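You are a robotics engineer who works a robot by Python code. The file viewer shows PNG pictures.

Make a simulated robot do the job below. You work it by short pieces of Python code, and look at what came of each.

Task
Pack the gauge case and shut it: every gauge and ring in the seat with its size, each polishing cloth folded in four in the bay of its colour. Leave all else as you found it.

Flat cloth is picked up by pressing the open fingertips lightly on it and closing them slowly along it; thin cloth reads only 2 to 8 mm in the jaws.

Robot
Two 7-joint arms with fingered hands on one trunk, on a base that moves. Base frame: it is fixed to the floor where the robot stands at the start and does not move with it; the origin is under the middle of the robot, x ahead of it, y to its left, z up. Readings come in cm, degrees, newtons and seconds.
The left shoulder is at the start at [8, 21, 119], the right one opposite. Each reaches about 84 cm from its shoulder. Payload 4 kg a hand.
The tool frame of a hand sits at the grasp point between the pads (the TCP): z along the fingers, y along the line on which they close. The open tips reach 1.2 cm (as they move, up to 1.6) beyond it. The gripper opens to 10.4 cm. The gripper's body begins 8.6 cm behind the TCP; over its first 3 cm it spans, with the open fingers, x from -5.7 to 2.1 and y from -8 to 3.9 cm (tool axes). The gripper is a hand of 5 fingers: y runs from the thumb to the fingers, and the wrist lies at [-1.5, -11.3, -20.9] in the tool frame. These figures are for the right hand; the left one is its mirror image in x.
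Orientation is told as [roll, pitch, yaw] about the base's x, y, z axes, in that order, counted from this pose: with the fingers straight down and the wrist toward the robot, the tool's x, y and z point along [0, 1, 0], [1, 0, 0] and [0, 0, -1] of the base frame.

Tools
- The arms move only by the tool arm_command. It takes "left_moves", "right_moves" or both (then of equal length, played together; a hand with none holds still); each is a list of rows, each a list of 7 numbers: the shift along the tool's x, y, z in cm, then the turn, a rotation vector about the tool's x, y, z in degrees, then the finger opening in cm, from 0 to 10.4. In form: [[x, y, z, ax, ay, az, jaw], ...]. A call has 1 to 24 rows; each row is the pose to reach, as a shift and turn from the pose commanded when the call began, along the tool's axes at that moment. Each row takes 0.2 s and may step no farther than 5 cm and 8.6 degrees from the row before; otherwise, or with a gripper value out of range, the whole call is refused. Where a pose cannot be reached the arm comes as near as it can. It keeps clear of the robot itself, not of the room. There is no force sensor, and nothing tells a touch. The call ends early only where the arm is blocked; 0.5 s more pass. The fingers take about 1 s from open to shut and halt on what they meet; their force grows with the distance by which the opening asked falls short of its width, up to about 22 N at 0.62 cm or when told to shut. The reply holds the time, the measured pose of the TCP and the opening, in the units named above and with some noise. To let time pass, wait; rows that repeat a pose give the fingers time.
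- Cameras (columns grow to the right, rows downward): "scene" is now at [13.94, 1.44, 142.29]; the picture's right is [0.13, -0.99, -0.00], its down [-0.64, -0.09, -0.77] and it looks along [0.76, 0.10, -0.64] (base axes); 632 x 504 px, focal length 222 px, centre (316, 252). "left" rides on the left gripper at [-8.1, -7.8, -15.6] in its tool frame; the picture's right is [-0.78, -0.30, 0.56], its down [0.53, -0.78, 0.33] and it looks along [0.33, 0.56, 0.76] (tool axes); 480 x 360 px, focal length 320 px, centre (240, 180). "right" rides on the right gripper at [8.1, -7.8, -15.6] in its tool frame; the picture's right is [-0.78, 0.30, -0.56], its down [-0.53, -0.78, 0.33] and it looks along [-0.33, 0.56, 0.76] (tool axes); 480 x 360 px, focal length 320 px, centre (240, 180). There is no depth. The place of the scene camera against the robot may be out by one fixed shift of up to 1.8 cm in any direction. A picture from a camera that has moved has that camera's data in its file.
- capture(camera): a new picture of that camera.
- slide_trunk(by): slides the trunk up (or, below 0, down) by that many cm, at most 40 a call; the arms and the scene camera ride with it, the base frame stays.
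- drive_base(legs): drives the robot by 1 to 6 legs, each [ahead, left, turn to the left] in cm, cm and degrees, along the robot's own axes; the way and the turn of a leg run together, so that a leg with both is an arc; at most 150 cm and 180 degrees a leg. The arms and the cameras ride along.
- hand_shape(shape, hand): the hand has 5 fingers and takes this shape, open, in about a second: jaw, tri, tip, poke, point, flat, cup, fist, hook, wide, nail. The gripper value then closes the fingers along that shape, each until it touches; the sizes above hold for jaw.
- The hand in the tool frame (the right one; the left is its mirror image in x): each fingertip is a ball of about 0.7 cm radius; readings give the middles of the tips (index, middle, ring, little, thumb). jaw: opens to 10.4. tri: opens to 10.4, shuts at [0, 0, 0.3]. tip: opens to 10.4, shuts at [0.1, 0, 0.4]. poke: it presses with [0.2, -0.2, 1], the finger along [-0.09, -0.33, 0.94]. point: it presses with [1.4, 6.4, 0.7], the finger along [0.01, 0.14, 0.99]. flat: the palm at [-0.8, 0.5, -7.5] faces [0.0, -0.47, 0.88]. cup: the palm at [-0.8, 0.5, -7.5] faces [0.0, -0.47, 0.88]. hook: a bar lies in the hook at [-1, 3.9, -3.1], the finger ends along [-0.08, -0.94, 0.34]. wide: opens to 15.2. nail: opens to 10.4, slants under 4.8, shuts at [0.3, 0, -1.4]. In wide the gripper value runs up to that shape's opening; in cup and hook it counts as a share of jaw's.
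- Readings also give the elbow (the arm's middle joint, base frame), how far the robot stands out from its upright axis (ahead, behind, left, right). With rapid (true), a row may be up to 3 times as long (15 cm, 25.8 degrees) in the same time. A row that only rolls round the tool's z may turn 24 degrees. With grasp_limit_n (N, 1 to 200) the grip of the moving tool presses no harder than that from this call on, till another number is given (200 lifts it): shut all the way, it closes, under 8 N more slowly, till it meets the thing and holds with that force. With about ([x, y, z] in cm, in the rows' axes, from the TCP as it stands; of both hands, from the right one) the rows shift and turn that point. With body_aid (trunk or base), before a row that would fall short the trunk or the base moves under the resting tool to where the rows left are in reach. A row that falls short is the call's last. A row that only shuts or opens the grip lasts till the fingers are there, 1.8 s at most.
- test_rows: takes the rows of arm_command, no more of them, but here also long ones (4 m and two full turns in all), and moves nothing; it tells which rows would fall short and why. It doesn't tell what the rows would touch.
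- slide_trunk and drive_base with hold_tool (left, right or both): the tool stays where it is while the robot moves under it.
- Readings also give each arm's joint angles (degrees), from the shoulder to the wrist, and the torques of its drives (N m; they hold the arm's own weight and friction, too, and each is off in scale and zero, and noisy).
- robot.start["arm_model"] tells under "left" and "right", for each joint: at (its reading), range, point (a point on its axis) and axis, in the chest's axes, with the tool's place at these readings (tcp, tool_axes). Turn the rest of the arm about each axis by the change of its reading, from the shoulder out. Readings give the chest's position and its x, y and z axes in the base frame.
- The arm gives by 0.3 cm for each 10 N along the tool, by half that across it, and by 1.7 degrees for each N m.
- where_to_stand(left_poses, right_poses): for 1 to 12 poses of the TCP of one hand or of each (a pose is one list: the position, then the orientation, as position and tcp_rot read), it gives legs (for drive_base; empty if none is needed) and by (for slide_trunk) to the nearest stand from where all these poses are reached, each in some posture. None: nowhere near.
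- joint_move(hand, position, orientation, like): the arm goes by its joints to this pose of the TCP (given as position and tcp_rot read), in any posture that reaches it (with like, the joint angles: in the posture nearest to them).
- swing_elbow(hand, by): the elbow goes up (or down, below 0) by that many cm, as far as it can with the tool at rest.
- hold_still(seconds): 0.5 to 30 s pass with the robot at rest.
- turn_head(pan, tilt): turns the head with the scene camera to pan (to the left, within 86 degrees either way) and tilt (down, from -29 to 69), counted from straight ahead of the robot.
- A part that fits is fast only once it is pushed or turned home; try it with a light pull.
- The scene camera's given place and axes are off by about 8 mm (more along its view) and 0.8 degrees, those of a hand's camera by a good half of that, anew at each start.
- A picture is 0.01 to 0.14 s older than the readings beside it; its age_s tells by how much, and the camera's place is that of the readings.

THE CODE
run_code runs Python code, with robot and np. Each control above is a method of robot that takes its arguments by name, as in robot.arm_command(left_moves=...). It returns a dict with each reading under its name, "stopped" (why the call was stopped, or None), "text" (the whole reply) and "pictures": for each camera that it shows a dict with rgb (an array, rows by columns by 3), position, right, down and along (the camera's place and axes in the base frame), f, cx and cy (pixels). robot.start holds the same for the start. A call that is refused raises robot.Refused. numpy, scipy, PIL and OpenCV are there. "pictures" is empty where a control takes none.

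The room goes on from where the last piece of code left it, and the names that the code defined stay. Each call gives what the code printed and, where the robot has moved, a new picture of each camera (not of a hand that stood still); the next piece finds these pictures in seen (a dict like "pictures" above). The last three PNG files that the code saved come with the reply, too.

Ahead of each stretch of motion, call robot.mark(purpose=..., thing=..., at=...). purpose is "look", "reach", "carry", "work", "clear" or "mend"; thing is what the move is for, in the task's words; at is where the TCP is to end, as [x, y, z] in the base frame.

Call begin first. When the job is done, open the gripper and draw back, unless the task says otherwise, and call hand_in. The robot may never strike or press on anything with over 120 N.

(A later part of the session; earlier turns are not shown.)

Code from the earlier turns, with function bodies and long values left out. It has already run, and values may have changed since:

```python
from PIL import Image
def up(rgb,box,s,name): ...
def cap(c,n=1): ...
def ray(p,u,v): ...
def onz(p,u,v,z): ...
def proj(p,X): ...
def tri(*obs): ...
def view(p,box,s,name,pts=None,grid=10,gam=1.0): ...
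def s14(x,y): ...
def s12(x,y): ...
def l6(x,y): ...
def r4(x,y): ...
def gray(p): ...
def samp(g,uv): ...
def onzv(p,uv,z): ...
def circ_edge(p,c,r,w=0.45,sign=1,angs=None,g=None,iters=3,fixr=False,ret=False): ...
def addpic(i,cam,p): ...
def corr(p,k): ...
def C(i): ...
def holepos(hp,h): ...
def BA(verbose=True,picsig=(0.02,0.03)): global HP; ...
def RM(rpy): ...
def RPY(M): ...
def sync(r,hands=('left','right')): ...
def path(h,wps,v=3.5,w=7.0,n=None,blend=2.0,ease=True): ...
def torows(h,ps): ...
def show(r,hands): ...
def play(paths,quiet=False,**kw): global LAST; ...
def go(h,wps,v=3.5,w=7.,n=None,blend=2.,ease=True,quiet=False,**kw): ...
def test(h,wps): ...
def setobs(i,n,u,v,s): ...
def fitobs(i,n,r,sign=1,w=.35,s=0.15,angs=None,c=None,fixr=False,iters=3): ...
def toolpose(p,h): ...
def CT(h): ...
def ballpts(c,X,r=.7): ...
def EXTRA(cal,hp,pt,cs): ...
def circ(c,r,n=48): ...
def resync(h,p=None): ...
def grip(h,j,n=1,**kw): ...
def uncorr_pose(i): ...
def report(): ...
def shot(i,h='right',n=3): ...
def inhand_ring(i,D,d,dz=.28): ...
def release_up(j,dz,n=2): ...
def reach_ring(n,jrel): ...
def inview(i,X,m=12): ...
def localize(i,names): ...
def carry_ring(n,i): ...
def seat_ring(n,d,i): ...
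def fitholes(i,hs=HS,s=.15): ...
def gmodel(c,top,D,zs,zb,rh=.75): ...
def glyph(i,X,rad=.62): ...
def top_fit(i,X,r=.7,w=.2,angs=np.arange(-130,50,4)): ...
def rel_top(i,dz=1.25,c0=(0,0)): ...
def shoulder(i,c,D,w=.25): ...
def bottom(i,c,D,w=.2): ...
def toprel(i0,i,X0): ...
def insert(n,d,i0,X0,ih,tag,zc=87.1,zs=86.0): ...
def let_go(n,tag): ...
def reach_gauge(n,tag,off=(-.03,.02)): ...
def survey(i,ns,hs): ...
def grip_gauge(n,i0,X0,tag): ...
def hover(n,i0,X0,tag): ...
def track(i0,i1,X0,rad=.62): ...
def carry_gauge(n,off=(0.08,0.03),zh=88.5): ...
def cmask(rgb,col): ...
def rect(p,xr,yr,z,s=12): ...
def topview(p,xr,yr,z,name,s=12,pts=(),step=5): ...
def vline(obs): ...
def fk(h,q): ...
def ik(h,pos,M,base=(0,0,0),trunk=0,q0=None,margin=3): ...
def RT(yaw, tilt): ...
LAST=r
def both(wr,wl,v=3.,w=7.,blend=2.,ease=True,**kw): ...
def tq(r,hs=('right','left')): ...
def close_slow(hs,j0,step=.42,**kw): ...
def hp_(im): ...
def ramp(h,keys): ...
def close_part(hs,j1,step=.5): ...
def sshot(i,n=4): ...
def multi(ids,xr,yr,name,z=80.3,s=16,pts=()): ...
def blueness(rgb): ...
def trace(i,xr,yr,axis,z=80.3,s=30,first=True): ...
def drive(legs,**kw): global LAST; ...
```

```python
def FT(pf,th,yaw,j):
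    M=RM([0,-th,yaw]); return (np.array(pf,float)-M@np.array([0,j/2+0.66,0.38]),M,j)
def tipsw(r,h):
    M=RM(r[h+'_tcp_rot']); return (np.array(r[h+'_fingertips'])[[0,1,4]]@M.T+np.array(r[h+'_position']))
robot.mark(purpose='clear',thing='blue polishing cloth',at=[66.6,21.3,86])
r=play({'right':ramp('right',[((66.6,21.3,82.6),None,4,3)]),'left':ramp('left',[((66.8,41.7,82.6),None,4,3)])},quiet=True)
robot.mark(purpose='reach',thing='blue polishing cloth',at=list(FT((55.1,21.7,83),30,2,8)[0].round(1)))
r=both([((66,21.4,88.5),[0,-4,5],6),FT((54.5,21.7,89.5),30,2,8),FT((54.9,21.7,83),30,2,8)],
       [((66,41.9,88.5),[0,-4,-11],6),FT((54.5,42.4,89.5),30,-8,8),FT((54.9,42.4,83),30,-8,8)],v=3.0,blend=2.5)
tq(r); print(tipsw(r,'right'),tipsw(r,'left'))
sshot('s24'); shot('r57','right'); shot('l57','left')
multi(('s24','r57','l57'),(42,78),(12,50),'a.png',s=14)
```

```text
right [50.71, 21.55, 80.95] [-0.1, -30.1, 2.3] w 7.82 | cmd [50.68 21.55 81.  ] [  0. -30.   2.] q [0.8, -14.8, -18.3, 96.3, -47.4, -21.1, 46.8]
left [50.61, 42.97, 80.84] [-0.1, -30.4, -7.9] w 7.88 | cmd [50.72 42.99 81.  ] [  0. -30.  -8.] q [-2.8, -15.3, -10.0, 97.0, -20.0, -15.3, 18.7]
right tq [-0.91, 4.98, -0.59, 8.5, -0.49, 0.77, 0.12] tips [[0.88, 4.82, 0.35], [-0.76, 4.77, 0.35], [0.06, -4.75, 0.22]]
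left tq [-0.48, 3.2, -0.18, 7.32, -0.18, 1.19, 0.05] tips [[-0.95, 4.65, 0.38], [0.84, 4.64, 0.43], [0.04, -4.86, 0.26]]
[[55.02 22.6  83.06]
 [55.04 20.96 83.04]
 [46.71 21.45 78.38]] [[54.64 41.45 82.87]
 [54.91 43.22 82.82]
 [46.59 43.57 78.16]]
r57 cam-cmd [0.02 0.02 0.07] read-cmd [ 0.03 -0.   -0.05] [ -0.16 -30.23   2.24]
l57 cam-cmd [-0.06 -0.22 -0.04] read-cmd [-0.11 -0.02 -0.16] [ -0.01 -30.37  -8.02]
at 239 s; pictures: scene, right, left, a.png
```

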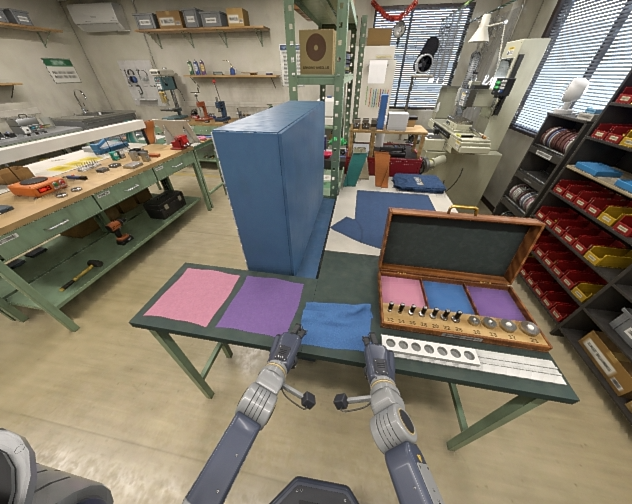

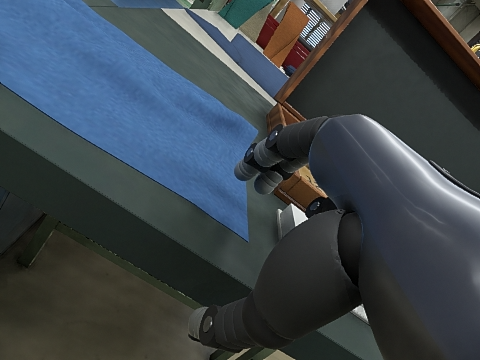

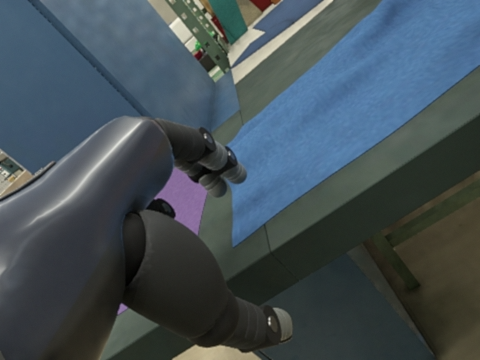

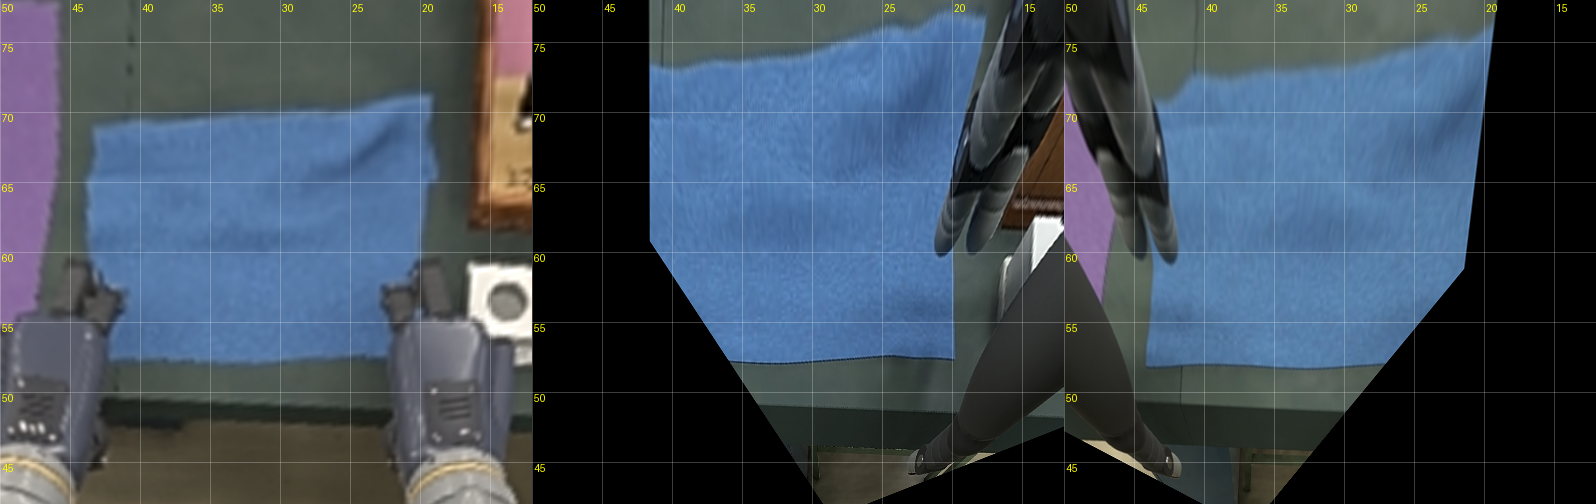

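```python
a=np.array(topview(C('r57'),(45,58),(15,33),80.05,None,s=44,step=1)); b=np.array(topview(C('l57'),(45,58),(31,49),80.05,None,s=44,step=1))
Image.fromarray(np.hstack([b,a])).save('a.png')
Image.fromarray(np.hstack([C('l57')['rgb'],C('r57')['rgb']])).resize((1920,720),Image.BICUBIC).save('b.png')
print(C('r57')['position'],C('l57')['position'])
print(tri((C('r57'),249,241),(C('s24'),362,351)))
```

```text
[36.1  28.92 90.65] [35.26 37.06 90.56]
(array([50.72, 22.24, 82.13]), array([1.29, 1.29]))
at 239 s; pictures: a.png, b.png
```

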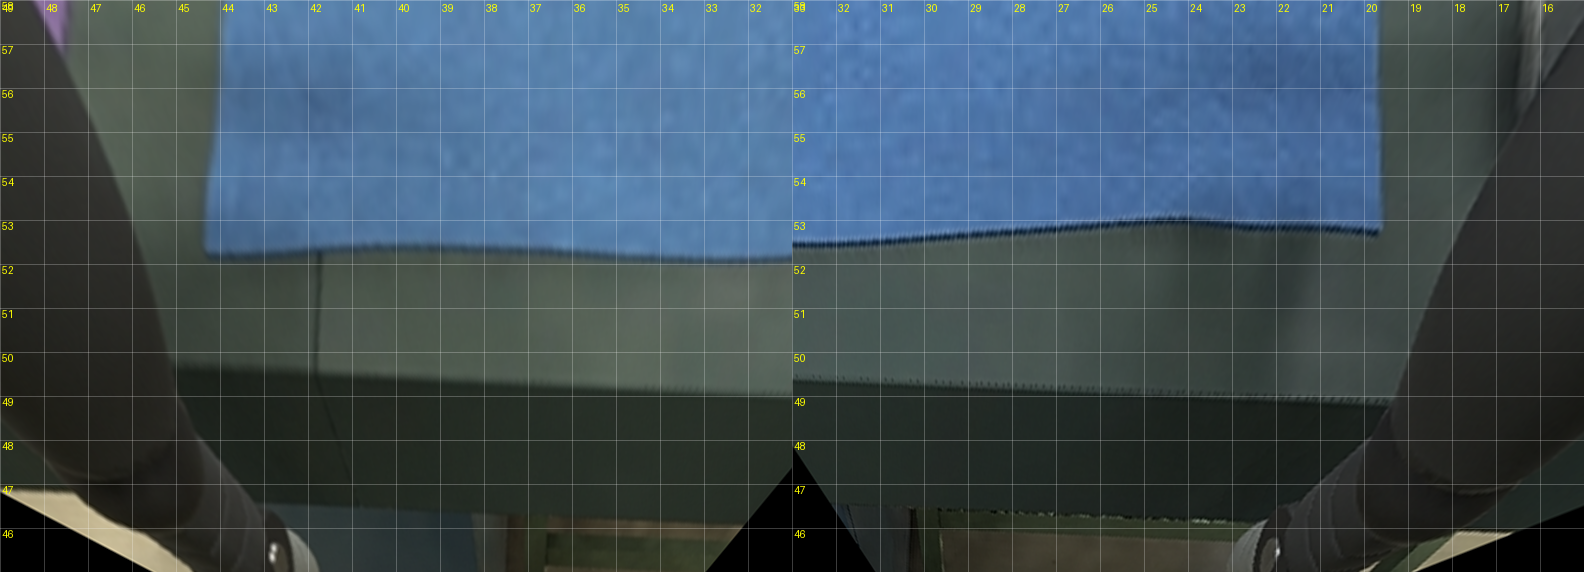

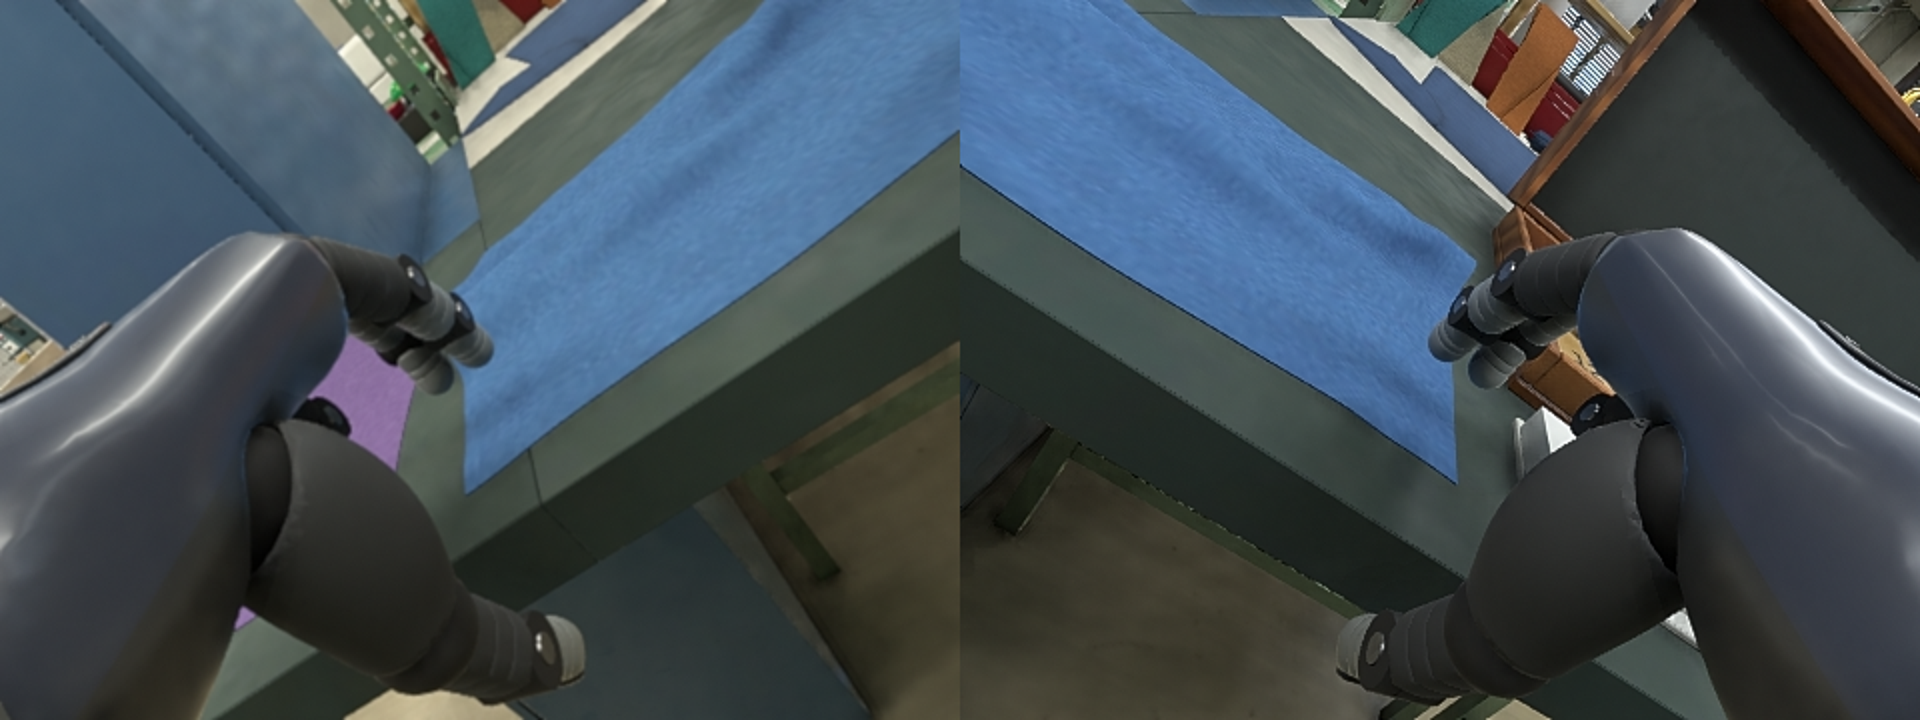

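```python
robot.mark(purpose='reach',thing='blue polishing cloth',at=list(FT((55.5,21.6,80.6),30,2,8)[0].round(1)))
r0=LAST
r=play({'right':ramp('right',[FT((55.5,21.6,81.4),30,2,8)+(2,),FT((55.5,21.6,80.55),30,2,8)+(2,)]),
        'left':ramp('left',[FT((55.3,42.5,81.4),30,-8,8)+(2,),FT((55.3,42.5,80.65),30,-8,8)+(2,)])})
tq(r0);tq(r); print(tipsw(r,'right'),tipsw(r,'left'))
```

```text
right [51.2, 21.18, 78.66] [-0.2, -30.3, 2.2] w 7.82 | cmd [51.28 21.45 78.55] [  0. -30.   2.] q [4.1, -13.6, -20.1, 90.9, -54.5, -17.4, 53.9]
left [51.02, 42.94, 78.7] [-0.1, -30.5, -7.9] w 7.91 | cmd [51.12 43.09 78.65] [  0. -30.  -8.] q [-0.4, -14.2, -11.3, 91.8, -22.0, -11.1, 20.5]
right tq [-0.91, 4.98, -0.59, 8.5, -0.49, 0.77, 0.12] tips [[0.88, 4.82, 0.35], [-0.76, 4.77, 0.35], [0.06, -4.75, 0.22]]
left tq [-0.48, 3.2, -0.18, 7.32, -0.18, 1.19, 0.05] tips [[-0.95, 4.65, 0.38], [0.84, 4.64, 0.43], [0.04, -4.86, 0.26]]
right tq [-0.87, 3.84, -0.6, 7.18, -0.37, 0.55, 0.13] tips [[0.88, 4.82, 0.35], [-0.78, 4.74, 0.29], [0.06, -4.75, 0.22]]
left tq [-0.21, 1.94, -0.51, 6.2, -0.21, 0.96, 0.08] tips [[-0.95, 4.65, 0.38], [0.71, 4.68, 0.42], [0.04, -4.86, 0.26]]
[[55.5  22.22 80.79]
 [55.46 20.56 80.8 ]
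 [47.21 21.09 76.07]] [[55.05 41.42 80.73]
 [55.32 43.06 80.71]
 [47.01 43.54 76.01]]
at 240 s; pictures: scene, right, left
```

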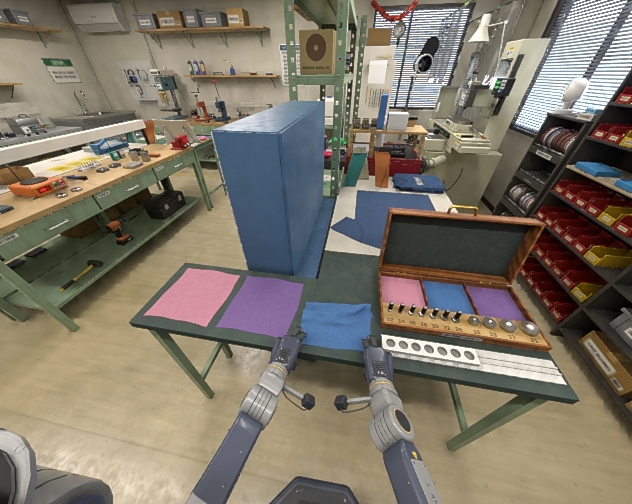

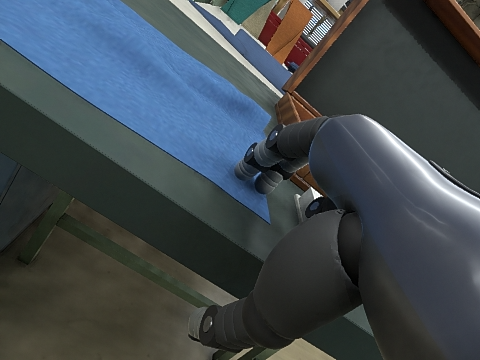

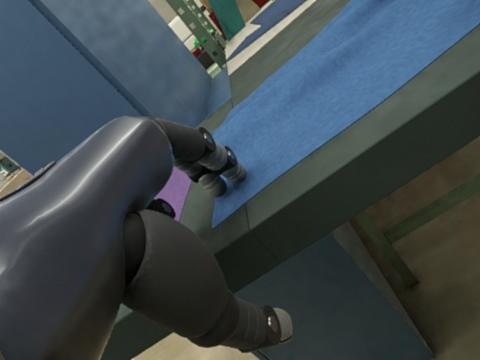

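```python
robot.mark(purpose='work',thing='blue polishing cloth',at=list(FT((49.6,21.6,80.5),30,2,8)[0].round(1)))
r=play({'right':ramp('right',[FT((49.6,21.6,80.5),30,2,8)+(8,)]),
        'left':ramp('left',[FT((50.4,42.5,80.6),30,-8,8)+(8,)])})
tq(r); print(tipsw(r,'right'),tipsw(r,'left'))
sshot('s25'); shot('r58','right'); shot('l58','left')
a=np.array(topview(C('r58'),(43,56),(15,33),80.15,None,s=44,step=1)); b=np.array(topview(C('l58'),(43,56),(31,49),80.15,None,s=44,step=1))
Image.fromarray(np.hstack([b,a])).save('a.png')
```

```text
right [45.33, 21.42, 78.69] [-0.2, -30.4, 2.1] w 7.68 | cmd [45.38 21.45 78.5 ] [ -0. -30.   2.] q [10.5, -26.1, -22.8, 97.1, -69.8, -11.7, 63.2]
left [46.15, 42.9, 78.75] [-0.1, -30.5, -7.9] w 7.99 | cmd [46.22 43.09 78.6 ] [ -0. -30.  -8.] q [3.7, -23.9, -13.8, 97.3, -25.8, -7.0, 20.9]
right tq [-0.87, -0.21, -1.3, 5.16, -0.22, 0.13, 0.12] tips [[0.9, 4.59, 0.39], [-0.78, 4.55, 0.25], [0.06, -4.75, 0.22]]
left tq [-0.32, -0.76, -1.0, 6.06, -0.18, 0.72, 0.05] tips [[-0.95, 4.65, 0.38], [0.94, 4.73, 0.39], [0.04, -4.86, 0.26]]
[[49.45 22.47 80.67]
 [49.41 20.79 80.78]
 [41.34 21.33 76.1 ]] [[50.18 41.38 80.78]
 [50.51 43.24 80.81]
 [42.14 43.5  76.06]]
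r58 cam-cmd [ 0.   -0.08  0.24] read-cmd [-0.05 -0.03  0.19] [ -0.16 -30.57   2.23]
l58 cam-cmd [ 0.   -0.12  0.15] read-cmd [-0.07 -0.19  0.15] [ -0.12 -30.53  -7.92]
at 242 s; pictures: scene, right, left, a.png
```

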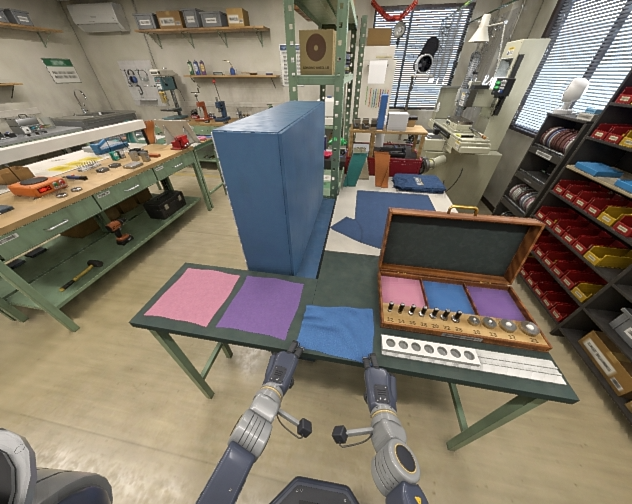

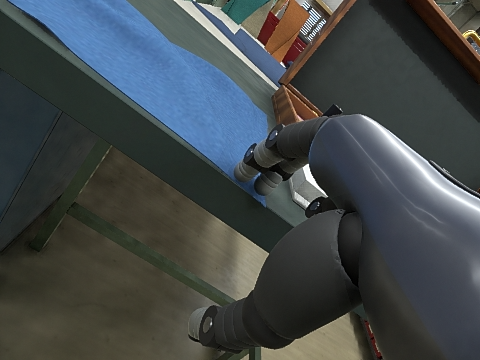

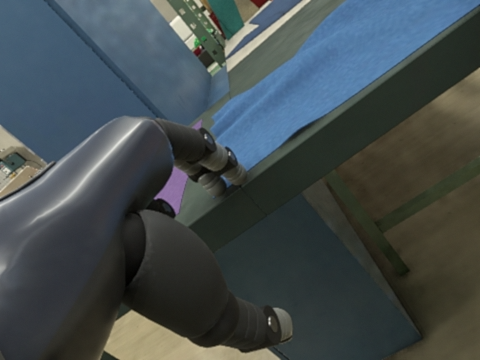

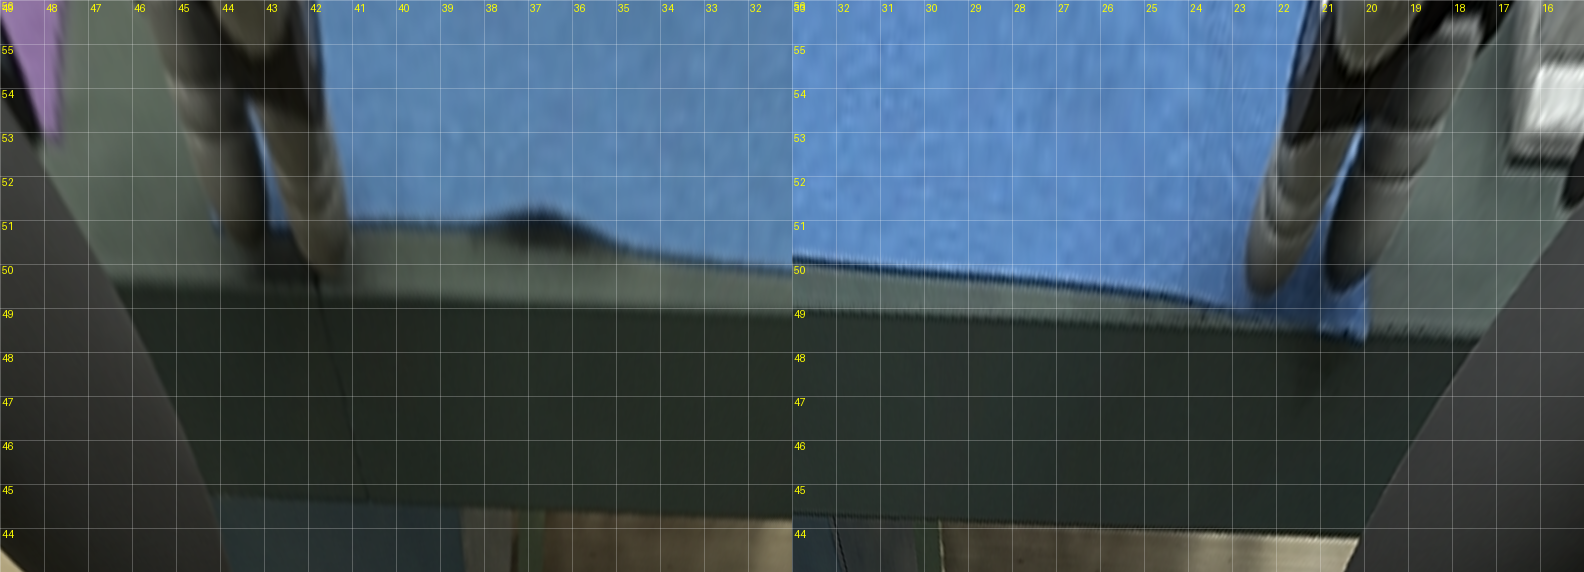

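```python
robot.mark(purpose='mend',thing='blue polishing cloth',at=list(FT((49.5,21.9,80.3),30,2,8)[0].round(1)))
r=play({'right':ramp('right',[FT((49.8,21.7,81.8),30,2,8)+(1,),FT((52.0,21.9,81.8),30,2,8)+(2,),FT((52.3,21.9,80.3),30,2,8)+(3,)]),
        'left':ramp('left',[FT((50.8,42.5,81.9),30,-8,8)+(1,),FT((54.6,42.5,81.9),30,-8,8)+(2,),FT((55.0,42.5,80.35),30,-8,8)+(3,)])})
tq(r); print(tipsw(r,'right'),tipsw(r,'left'))
r=play({'right':ramp('right',[FT((51.0,21.9,80.3),30,2,8)+(6,)]),
        'left':ramp('left',[FT((52.5,42.5,80.35),30,-8,8)+(6,)])})
tq(r); print(tipsw(r,'right'),tipsw(r,'left'))
shot('r59','right'); shot('l59','left')
a=np.array(topview(C('r59'),(43,56),(15,33),80.15,None,s=44,step=1)); b=np.array(topview(C('l59'),(43,56),(31,49),80.15,None,s=44,step=1))
Image.fromarray(np.hstack([b,a])).save('a.png')
```

```text
right [47.79, 21.73, 78.66] [-0.1, -30.6, 2.2] w 7.82 | cmd [48.08 21.75 78.3 ] [  0. -30.   2.] q [7.8, -20.3, -22.7, 94.1, -64.2, -14.9, 60.4]
left [50.71, 42.84, 78.53] [-0.2, -30.6, -8.1] w 8.0 | cmd [50.82 43.09 78.35] [  0. -30.  -8.] q [0.3, -14.8, -11.8, 91.8, -22.8, -10.2, 20.9]
right tq [-0.58, 2.0, -0.47, 5.83, -0.33, 0.16, 0.1] tips [[0.9, 4.69, 0.44], [-0.96, 4.7, 0.39], [0.06, -4.75, 0.22]]
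left tq [-0.44, 2.07, 0.52, 5.6, -0.13, 0.37, -0.04] tips [[-0.84, 4.8, 0.42], [0.76, 4.71, 0.4], [0.04, -4.86, 0.26]]
[[52.01 22.79 80.67]
 [52.07 20.93 80.72]
 [43.81 21.64 76.05]] [[54.89 41.39 80.61]
 [55.03 42.99 80.58]
 [46.71 43.45 75.83]]
right [46.84, 21.71, 78.58] [-0.1, -30.7, 2.2] w 7.95 | cmd [46.78 21.75 78.3 ] [ -0. -30.   2.] q [9.3, -22.8, -23.2, 95.3, -67.9, -13.5, 62.7]
left [48.49, 42.98, 78.62] [-0.1, -30.9, -7.8] w 7.95 | cmd [48.32 43.09 78.35] [ -0. -30.  -8.] q [2.4, -19.3, -13.1, 94.4, -24.8, -8.3, 21.4]
right tq [-1.1, -0.39, -0.63, 4.87, -0.23, -0.01, 0.11] tips [[0.9, 4.69, 0.44], [-0.91, 4.84, 0.41], [0.06, -4.75, 0.22]]
left tq [-0.83, -1.42, -0.48, 4.09, -0.13, -0.09, -0.02] tips [[-0.93, 4.71, 0.4], [0.76, 4.71, 0.4], [0.04, -4.86, 0.26]]
[[51.06 22.77 80.59]
 [51.24 20.97 80.7 ]
 [42.87 21.62 75.97]] [[52.57 41.48 80.7 ]
 [52.8  43.16 80.69]
 [44.5  43.57 75.9 ]]
r59 cam-cmd [ 0.24 -0.06  0.41] read-cmd [ 0.06 -0.04  0.28] [ -0.19 -30.71   2.26]
l59 cam-cmd [ 0.43 -0.16  0.32] read-cmd [ 0.17 -0.11  0.27] [  0.04 -31.02  -7.95]
at 246 s; pictures: scene, right, left, a.png
```

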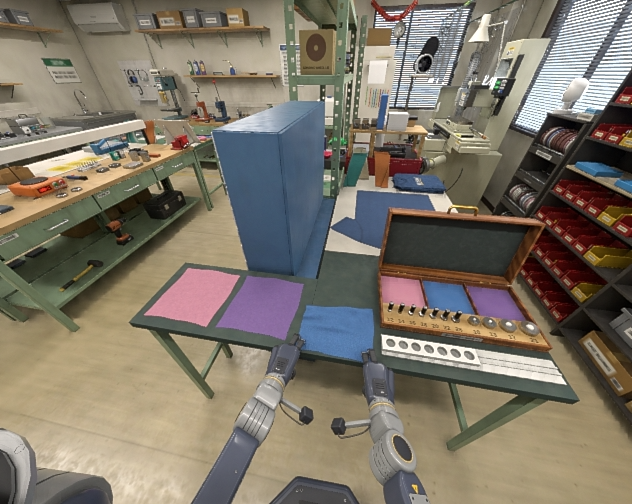

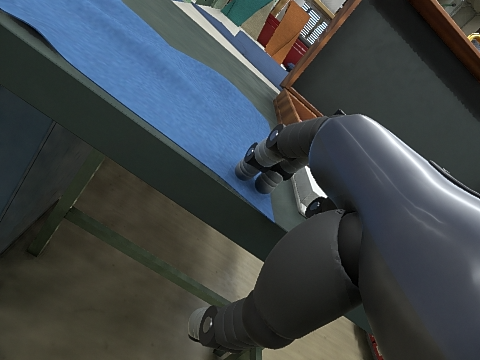

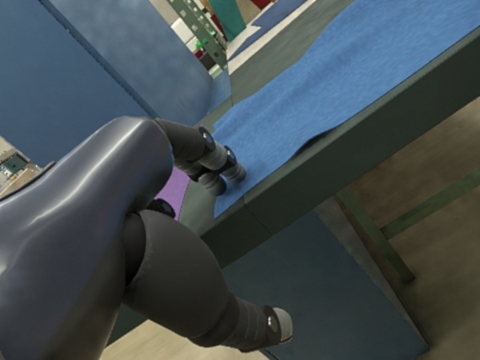

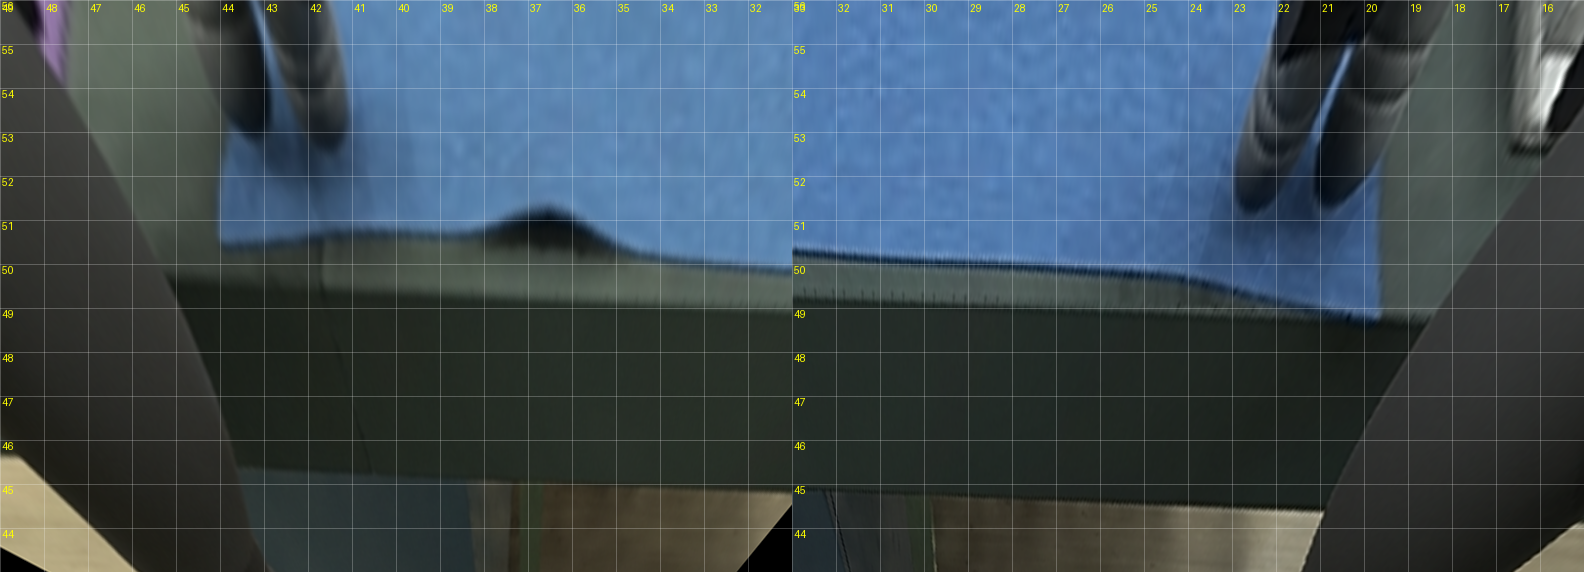

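```python
sshot('s26')
multi(('s24','s25','s26'),(42,78),(12,50),'a.png',s=14)
Image.fromarray(np.hstack([C('l59')['rgb'],C('r59')['rgb']])).resize((1920,720),Image.BICUBIC).save('b.png')
print(robot.start.keys())
```

```text
dict_keys(['stopped', 'text', 'clock', 'left_position', 'left_tcp_rot', 'left_grip_width', 'left_shape', 'left_fingertips', 'left_joint angles', 'left_joint torques', 'left_elbow', 'right_position', 'right_tcp_rot', 'right_grip_width', 'right_shape', 'right_fingertips', 'right_joint angles', 'right_joint torques', 'right_elbow', 'trunk travel left (down, up)', 'robot x, y, heading', 'stands out', 'chest position', 'chest axes', 'head pan, tilt', 'pictures', 'arm_model'])
at 246 s; pictures: a.png, b.png
```

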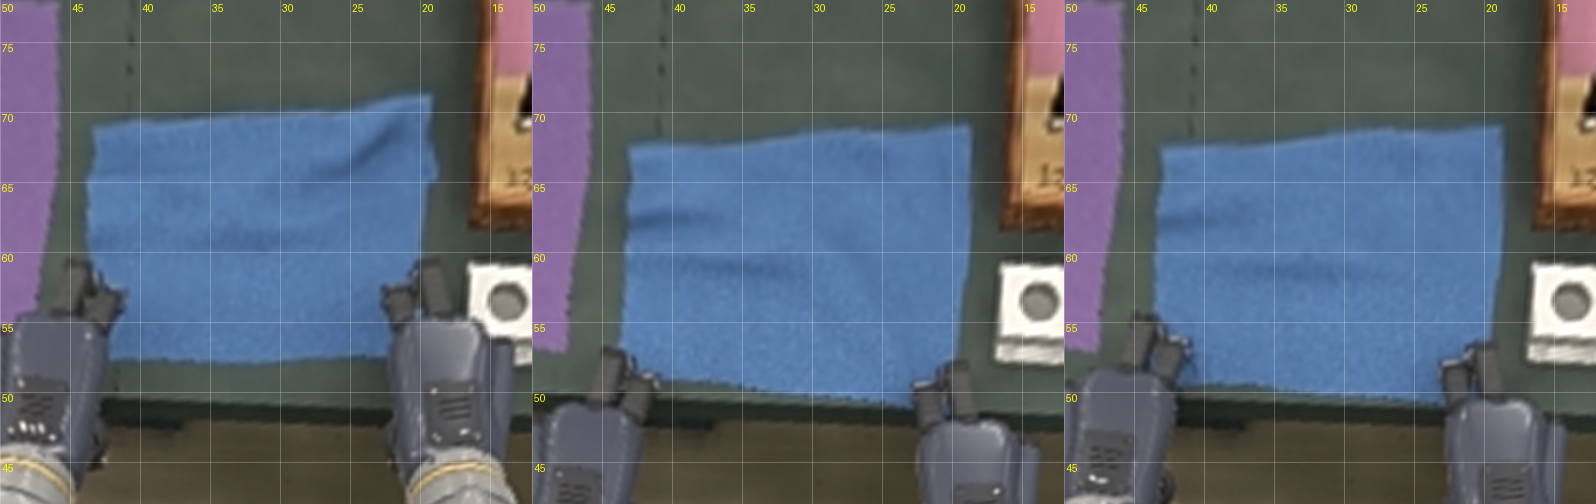

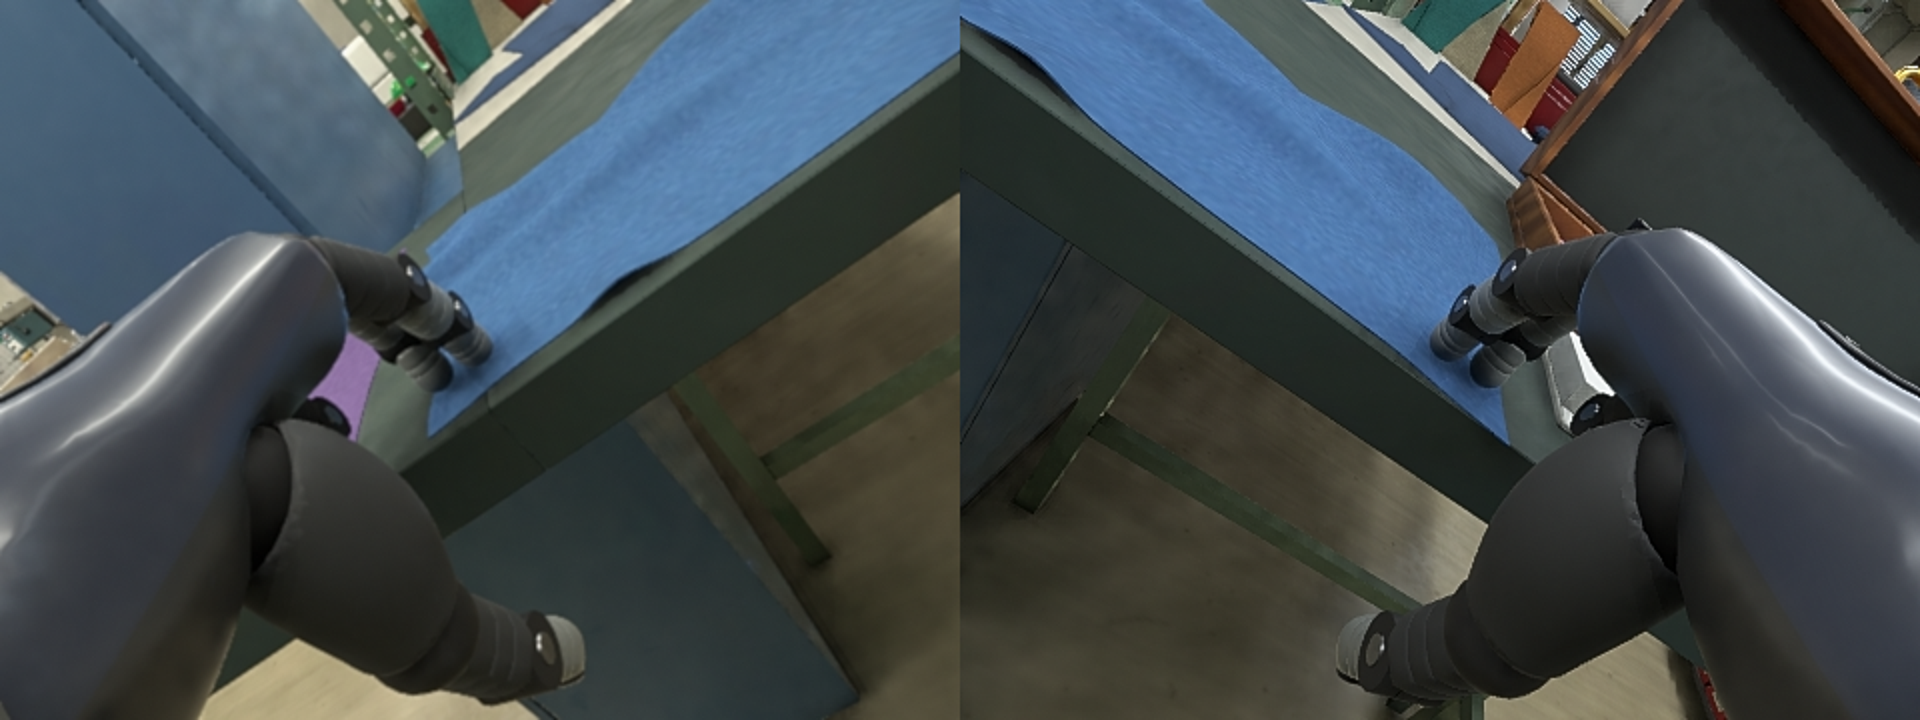

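```python
r=play({'right':ramp('right',[FT((51.1,21.9,80.62),30,2,8)+(2,),FT((49.1,21.9,80.62),30,2,8)+(1,)]),
        'left':ramp('left',[FT((52.6,42.5,80.68),30,-8,8)+(2,),FT((50.0,42.5,80.68),30,-8,8)+(1,)])})
tq(r); print(tipsw(r,'right'),tipsw(r,'left'))
shot('r60','right'); shot('l60','left')
a=np.array(topview(C('r60'),(43,56),(15,33),80.15,None,s=44,step=1)); b=np.array(topview(C('l60'),(43,56),(31,49),80.15,None,s=44,step=1))
Image.fromarray(np.hstack([b,a])).save('a.png')
```

```text
right [44.77, 21.78, 78.74] [-0.2, -30.4, 2.3] w 7.69 | cmd [44.88 21.75 78.62] [  0. -30.   2.] q [11.0, -27.1, -23.5, 97.6, -72.3, -11.8, 65.1]
left [45.76, 42.97, 78.75] [-0.1, -30.4, -7.8] w 7.9 | cmd [45.82 43.09 78.68] [  0. -30.  -8.] q [3.9, -24.7, -13.9, 97.9, -26.1, -6.9, 21.0]
right tq [-0.47, 0.58, -0.73, 6.04, -0.31, 0.08, 0.12] tips [[0.91, 4.52, 0.53], [-0.93, 4.43, 0.28], [0.06, -4.75, 0.22]]
left tq [-0.85, -1.07, -0.11, 5.66, -0.13, 0.51, 0.02] tips [[-0.92, 4.61, 0.44], [0.9, 4.52, 0.44], [0.04, -4.86, 0.26]]
[[48.9  22.85 80.57]
 [48.77 21.01 80.74]
 [40.79 21.68 76.15]] [[49.79 41.49 80.7 ]
 [49.97 43.3  80.66]
 [41.74 43.56 76.07]]
r60 cam-cmd [0.01 0.06 0.23] read-cmd [-0.11  0.03  0.12] [ -0.15 -30.48   2.16]
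l60 cam-cmd [-0.02 -0.13  0.12] read-cmd [-0.06 -0.12  0.07] [ -0.16 -30.48  -7.78]
at 247 s; pictures: scene, right, left, a.png
```

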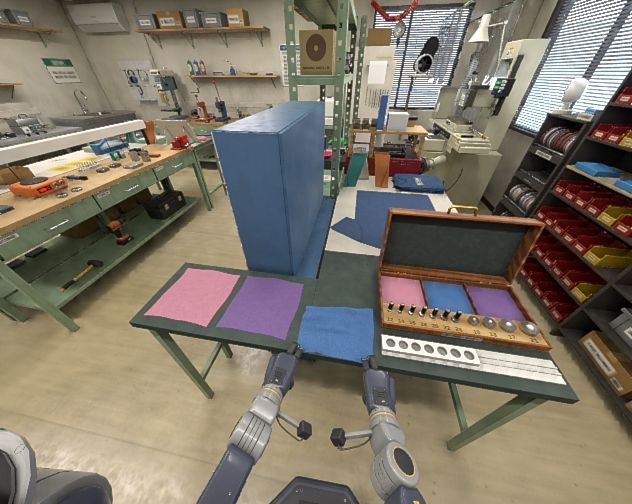

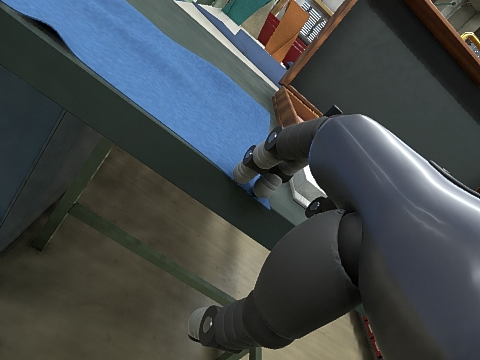

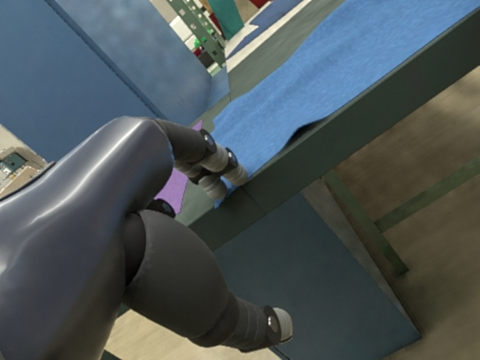

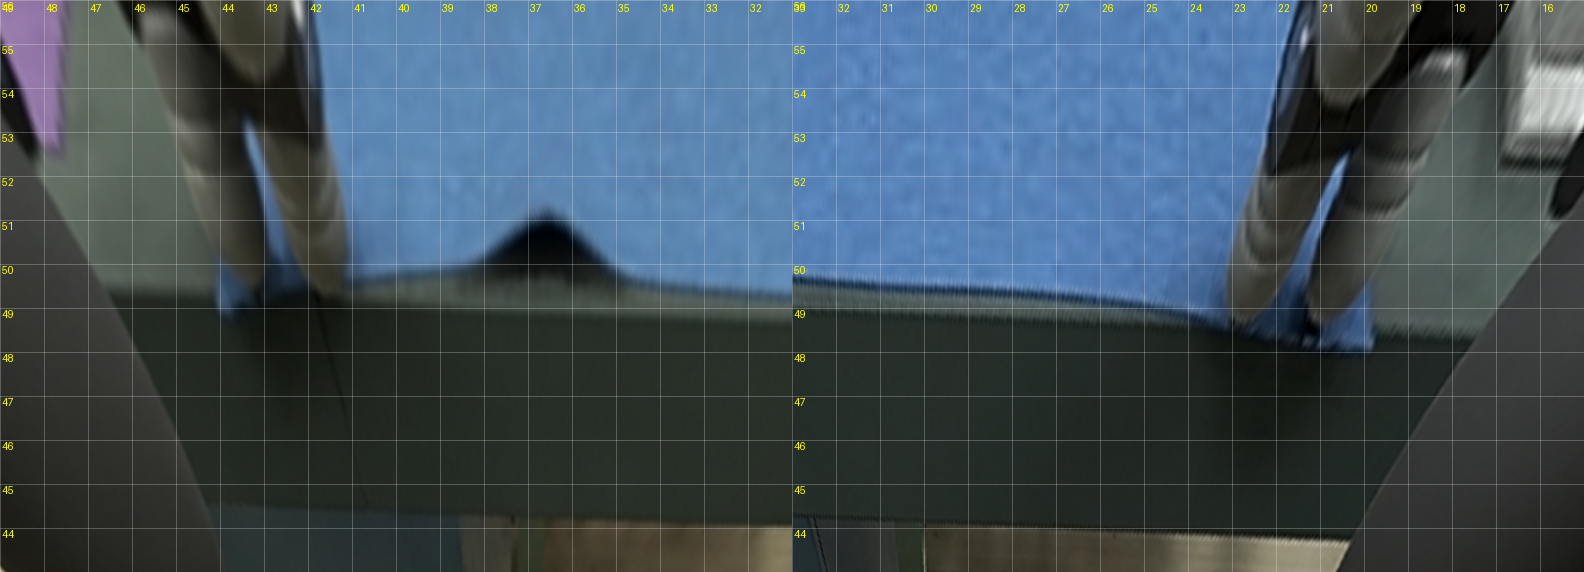

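```python
robot.mark(purpose='mend',thing='blue polishing cloth',at=[55.8,21.9,80.9])
r=both([((46,21.8,82),[0,-24,2],7.5),((50,21.8,85),[0,-8,5],6.5),((55.8,21.8,84),[0,-1,5],6.5),((55.8,21.8,82.0),[0,-1,5],6.5)],
       [((46.8,42.9,82),[0,-24,-8],7.5),((50.8,42.5,85),[0,-8,-11],6.5),((56.6,42.1,84),[0,-1,-11],6.5),((56.6,42.1,82.0),[0,-1,-11],6.5)],v=2.8,blend=1.5)
r0=r
shot('r61','right'); shot('l61','left')
a=np.array(topview(C('r61'),(46,64),(15,33),80.15,None,s=36,step=1)); b=np.array(topview(C('l61'),(46,64),(31,49),80.15,None,s=36,step=1))
Image.fromarray(np.hstack([b,a])).save('a.png'); tq(r); print(tipsw(r,'right'),tipsw(r,'left'))
```

```text
right [55.63, 21.88, 82.08] [0.0, -0.8, 5.2] w 6.44 | cmd [55.8 21.8 82. ] [ 0. -1.  5.] q [-7.7, 13.6, -8.0, 89.1, -5.3, -65.2, 11.4]
left [56.67, 42.0, 81.97] [0.1, -0.8, -11.1] w 6.59 | cmd [56.6 42.1 82. ] [  0.  -1. -11.] q [-9.9, 15.2, -2.4, 87.0, -0.3, -64.3, 1.5]
r61 cam-cmd [ 0.04 -0.04 -0.05] read-cmd [-0.17  0.08  0.08] [-0.1  -0.95  5.26]
l61 cam-cmd [ 0.14  0.04 -0.01] read-cmd [ 0.07 -0.1  -0.03] [  0.04  -0.94 -11.01]
right tq [-0.92, 10.57, 0.23, 7.67, -0.35, 0.85, 0.18] tips [[0.87, 3.88, 0.38], [-0.85, 4.01, 0.37], [0.05, -4.08, 0.25]]
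left tq [-0.14, 8.26, 0.4, 6.55, 0.0, 0.91, 0.02] tips [[-0.83, 3.9, 0.38], [0.95, 4.02, 0.36], [-0.01, -4.1, 0.28]]
[[59.42 23.1  81.75]
 [59.71 21.4  81.77]
 [51.57 21.56 81.77]] [[60.34 40.43 81.64]
 [60.8  42.16 81.67]
 [52.65 42.78 81.63]]
at 250 s; pictures: scene, right, left, a.png
```

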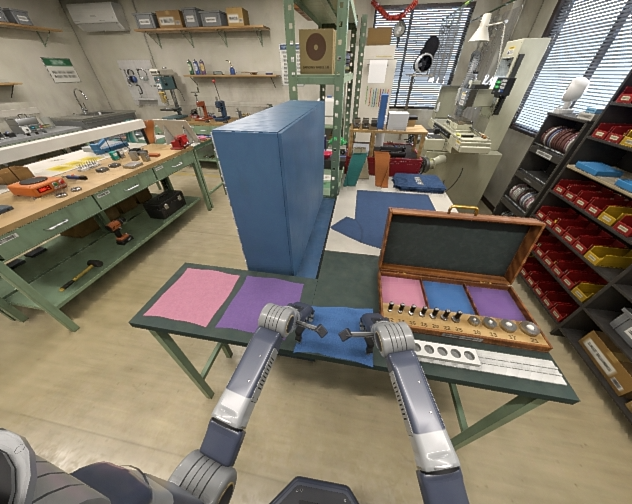

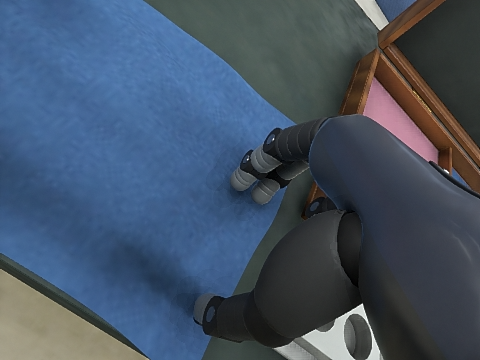

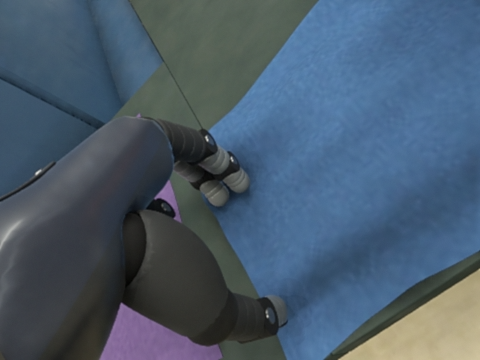

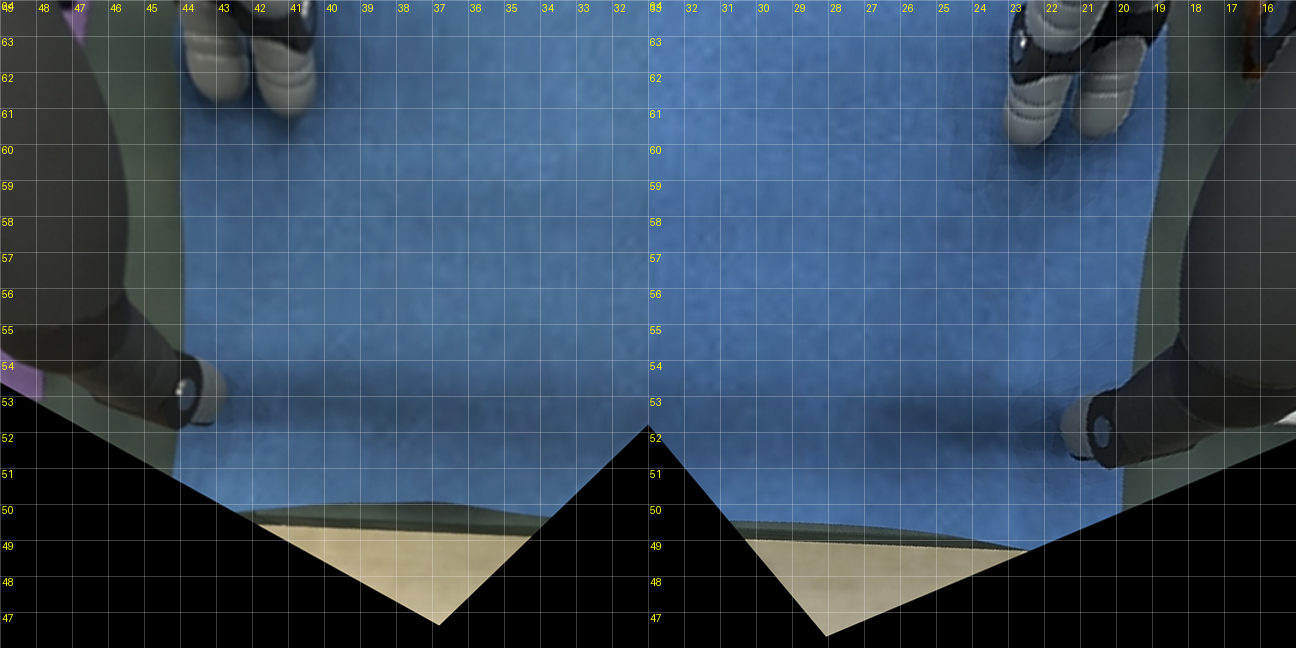

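```python
r0=LAST
r=play({'right':ramp('right',[((56.1,21.8,80.85),None,None,3),((56.1,21.8,80.8),None,0,11),(None,None,0,1)]),
        'left':ramp('left',[((56.8,42.1,80.85),None,None,3),((56.8,42.1,80.8),None,0,11),(None,None,0,1)])})
tq(r); print(tipsw(r,'right'),tipsw(r,'left'))
shot('r62','right'); shot('l62','left')
a=np.array(topview(C('r62'),(46,64),(15,33),80.15,None,s=36,step=1)); b=np.array(topview(C('l62'),(46,64),(31,49),80.15,None,s=36,step=1))
Image.fromarray(np.hstack([b,a])).save('a.png')
```

```text
right [56.02, 21.76, 81.04] [0.2, -1.4, 5.2] w 0.79 | cmd [56.1 21.8 80.8] [ 0. -1.  5.] q [-7.6, 13.6, -7.9, 87.0, -5.3, -62.6, 11.5]
left [56.77, 41.91, 81.33] [0.1, -1.2, -11.0] w 0.0 | cmd [56.8 42.1 80.8] [ -0.  -1. -11.] q [-9.9, 15.2, -2.5, 85.4, -0.4, -62.4, 1.6]
right tq [-0.8, 7.25, 0.59, 5.07, -0.33, 0.03, 0.05] tips [[0.77, 1.11, 0.31], [-1.02, 0.73, 0.09], [0.05, -0.13, -0.01]]
left tq [-0.28, 4.47, 0.17, 3.42, -0.36, 0.09, -0.02] tips [[-0.97, 0.26, 0.32], [0.92, 0.29, 0.42], [0.02, -0.32, 0.43]]
[[57.06 22.63 80.76]
 [56.84 20.81 80.96]
 [55.89 21.8  81.05]] [[56.85 40.91 81.01]
 [57.24 42.76 80.92]
 [56.47 41.99 80.89]]
r62 cam-cmd [ 0.03 -0.14  0.3 ] read-cmd [-0.08 -0.04  0.24] [-0.01 -1.51  5.27]
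l62 cam-cmd [ 0.17 -0.17  0.44] read-cmd [-0.03 -0.19  0.53] [  0.05  -1.26 -11.01]
at 257 s; pictures: scene, right, left, a.png
```

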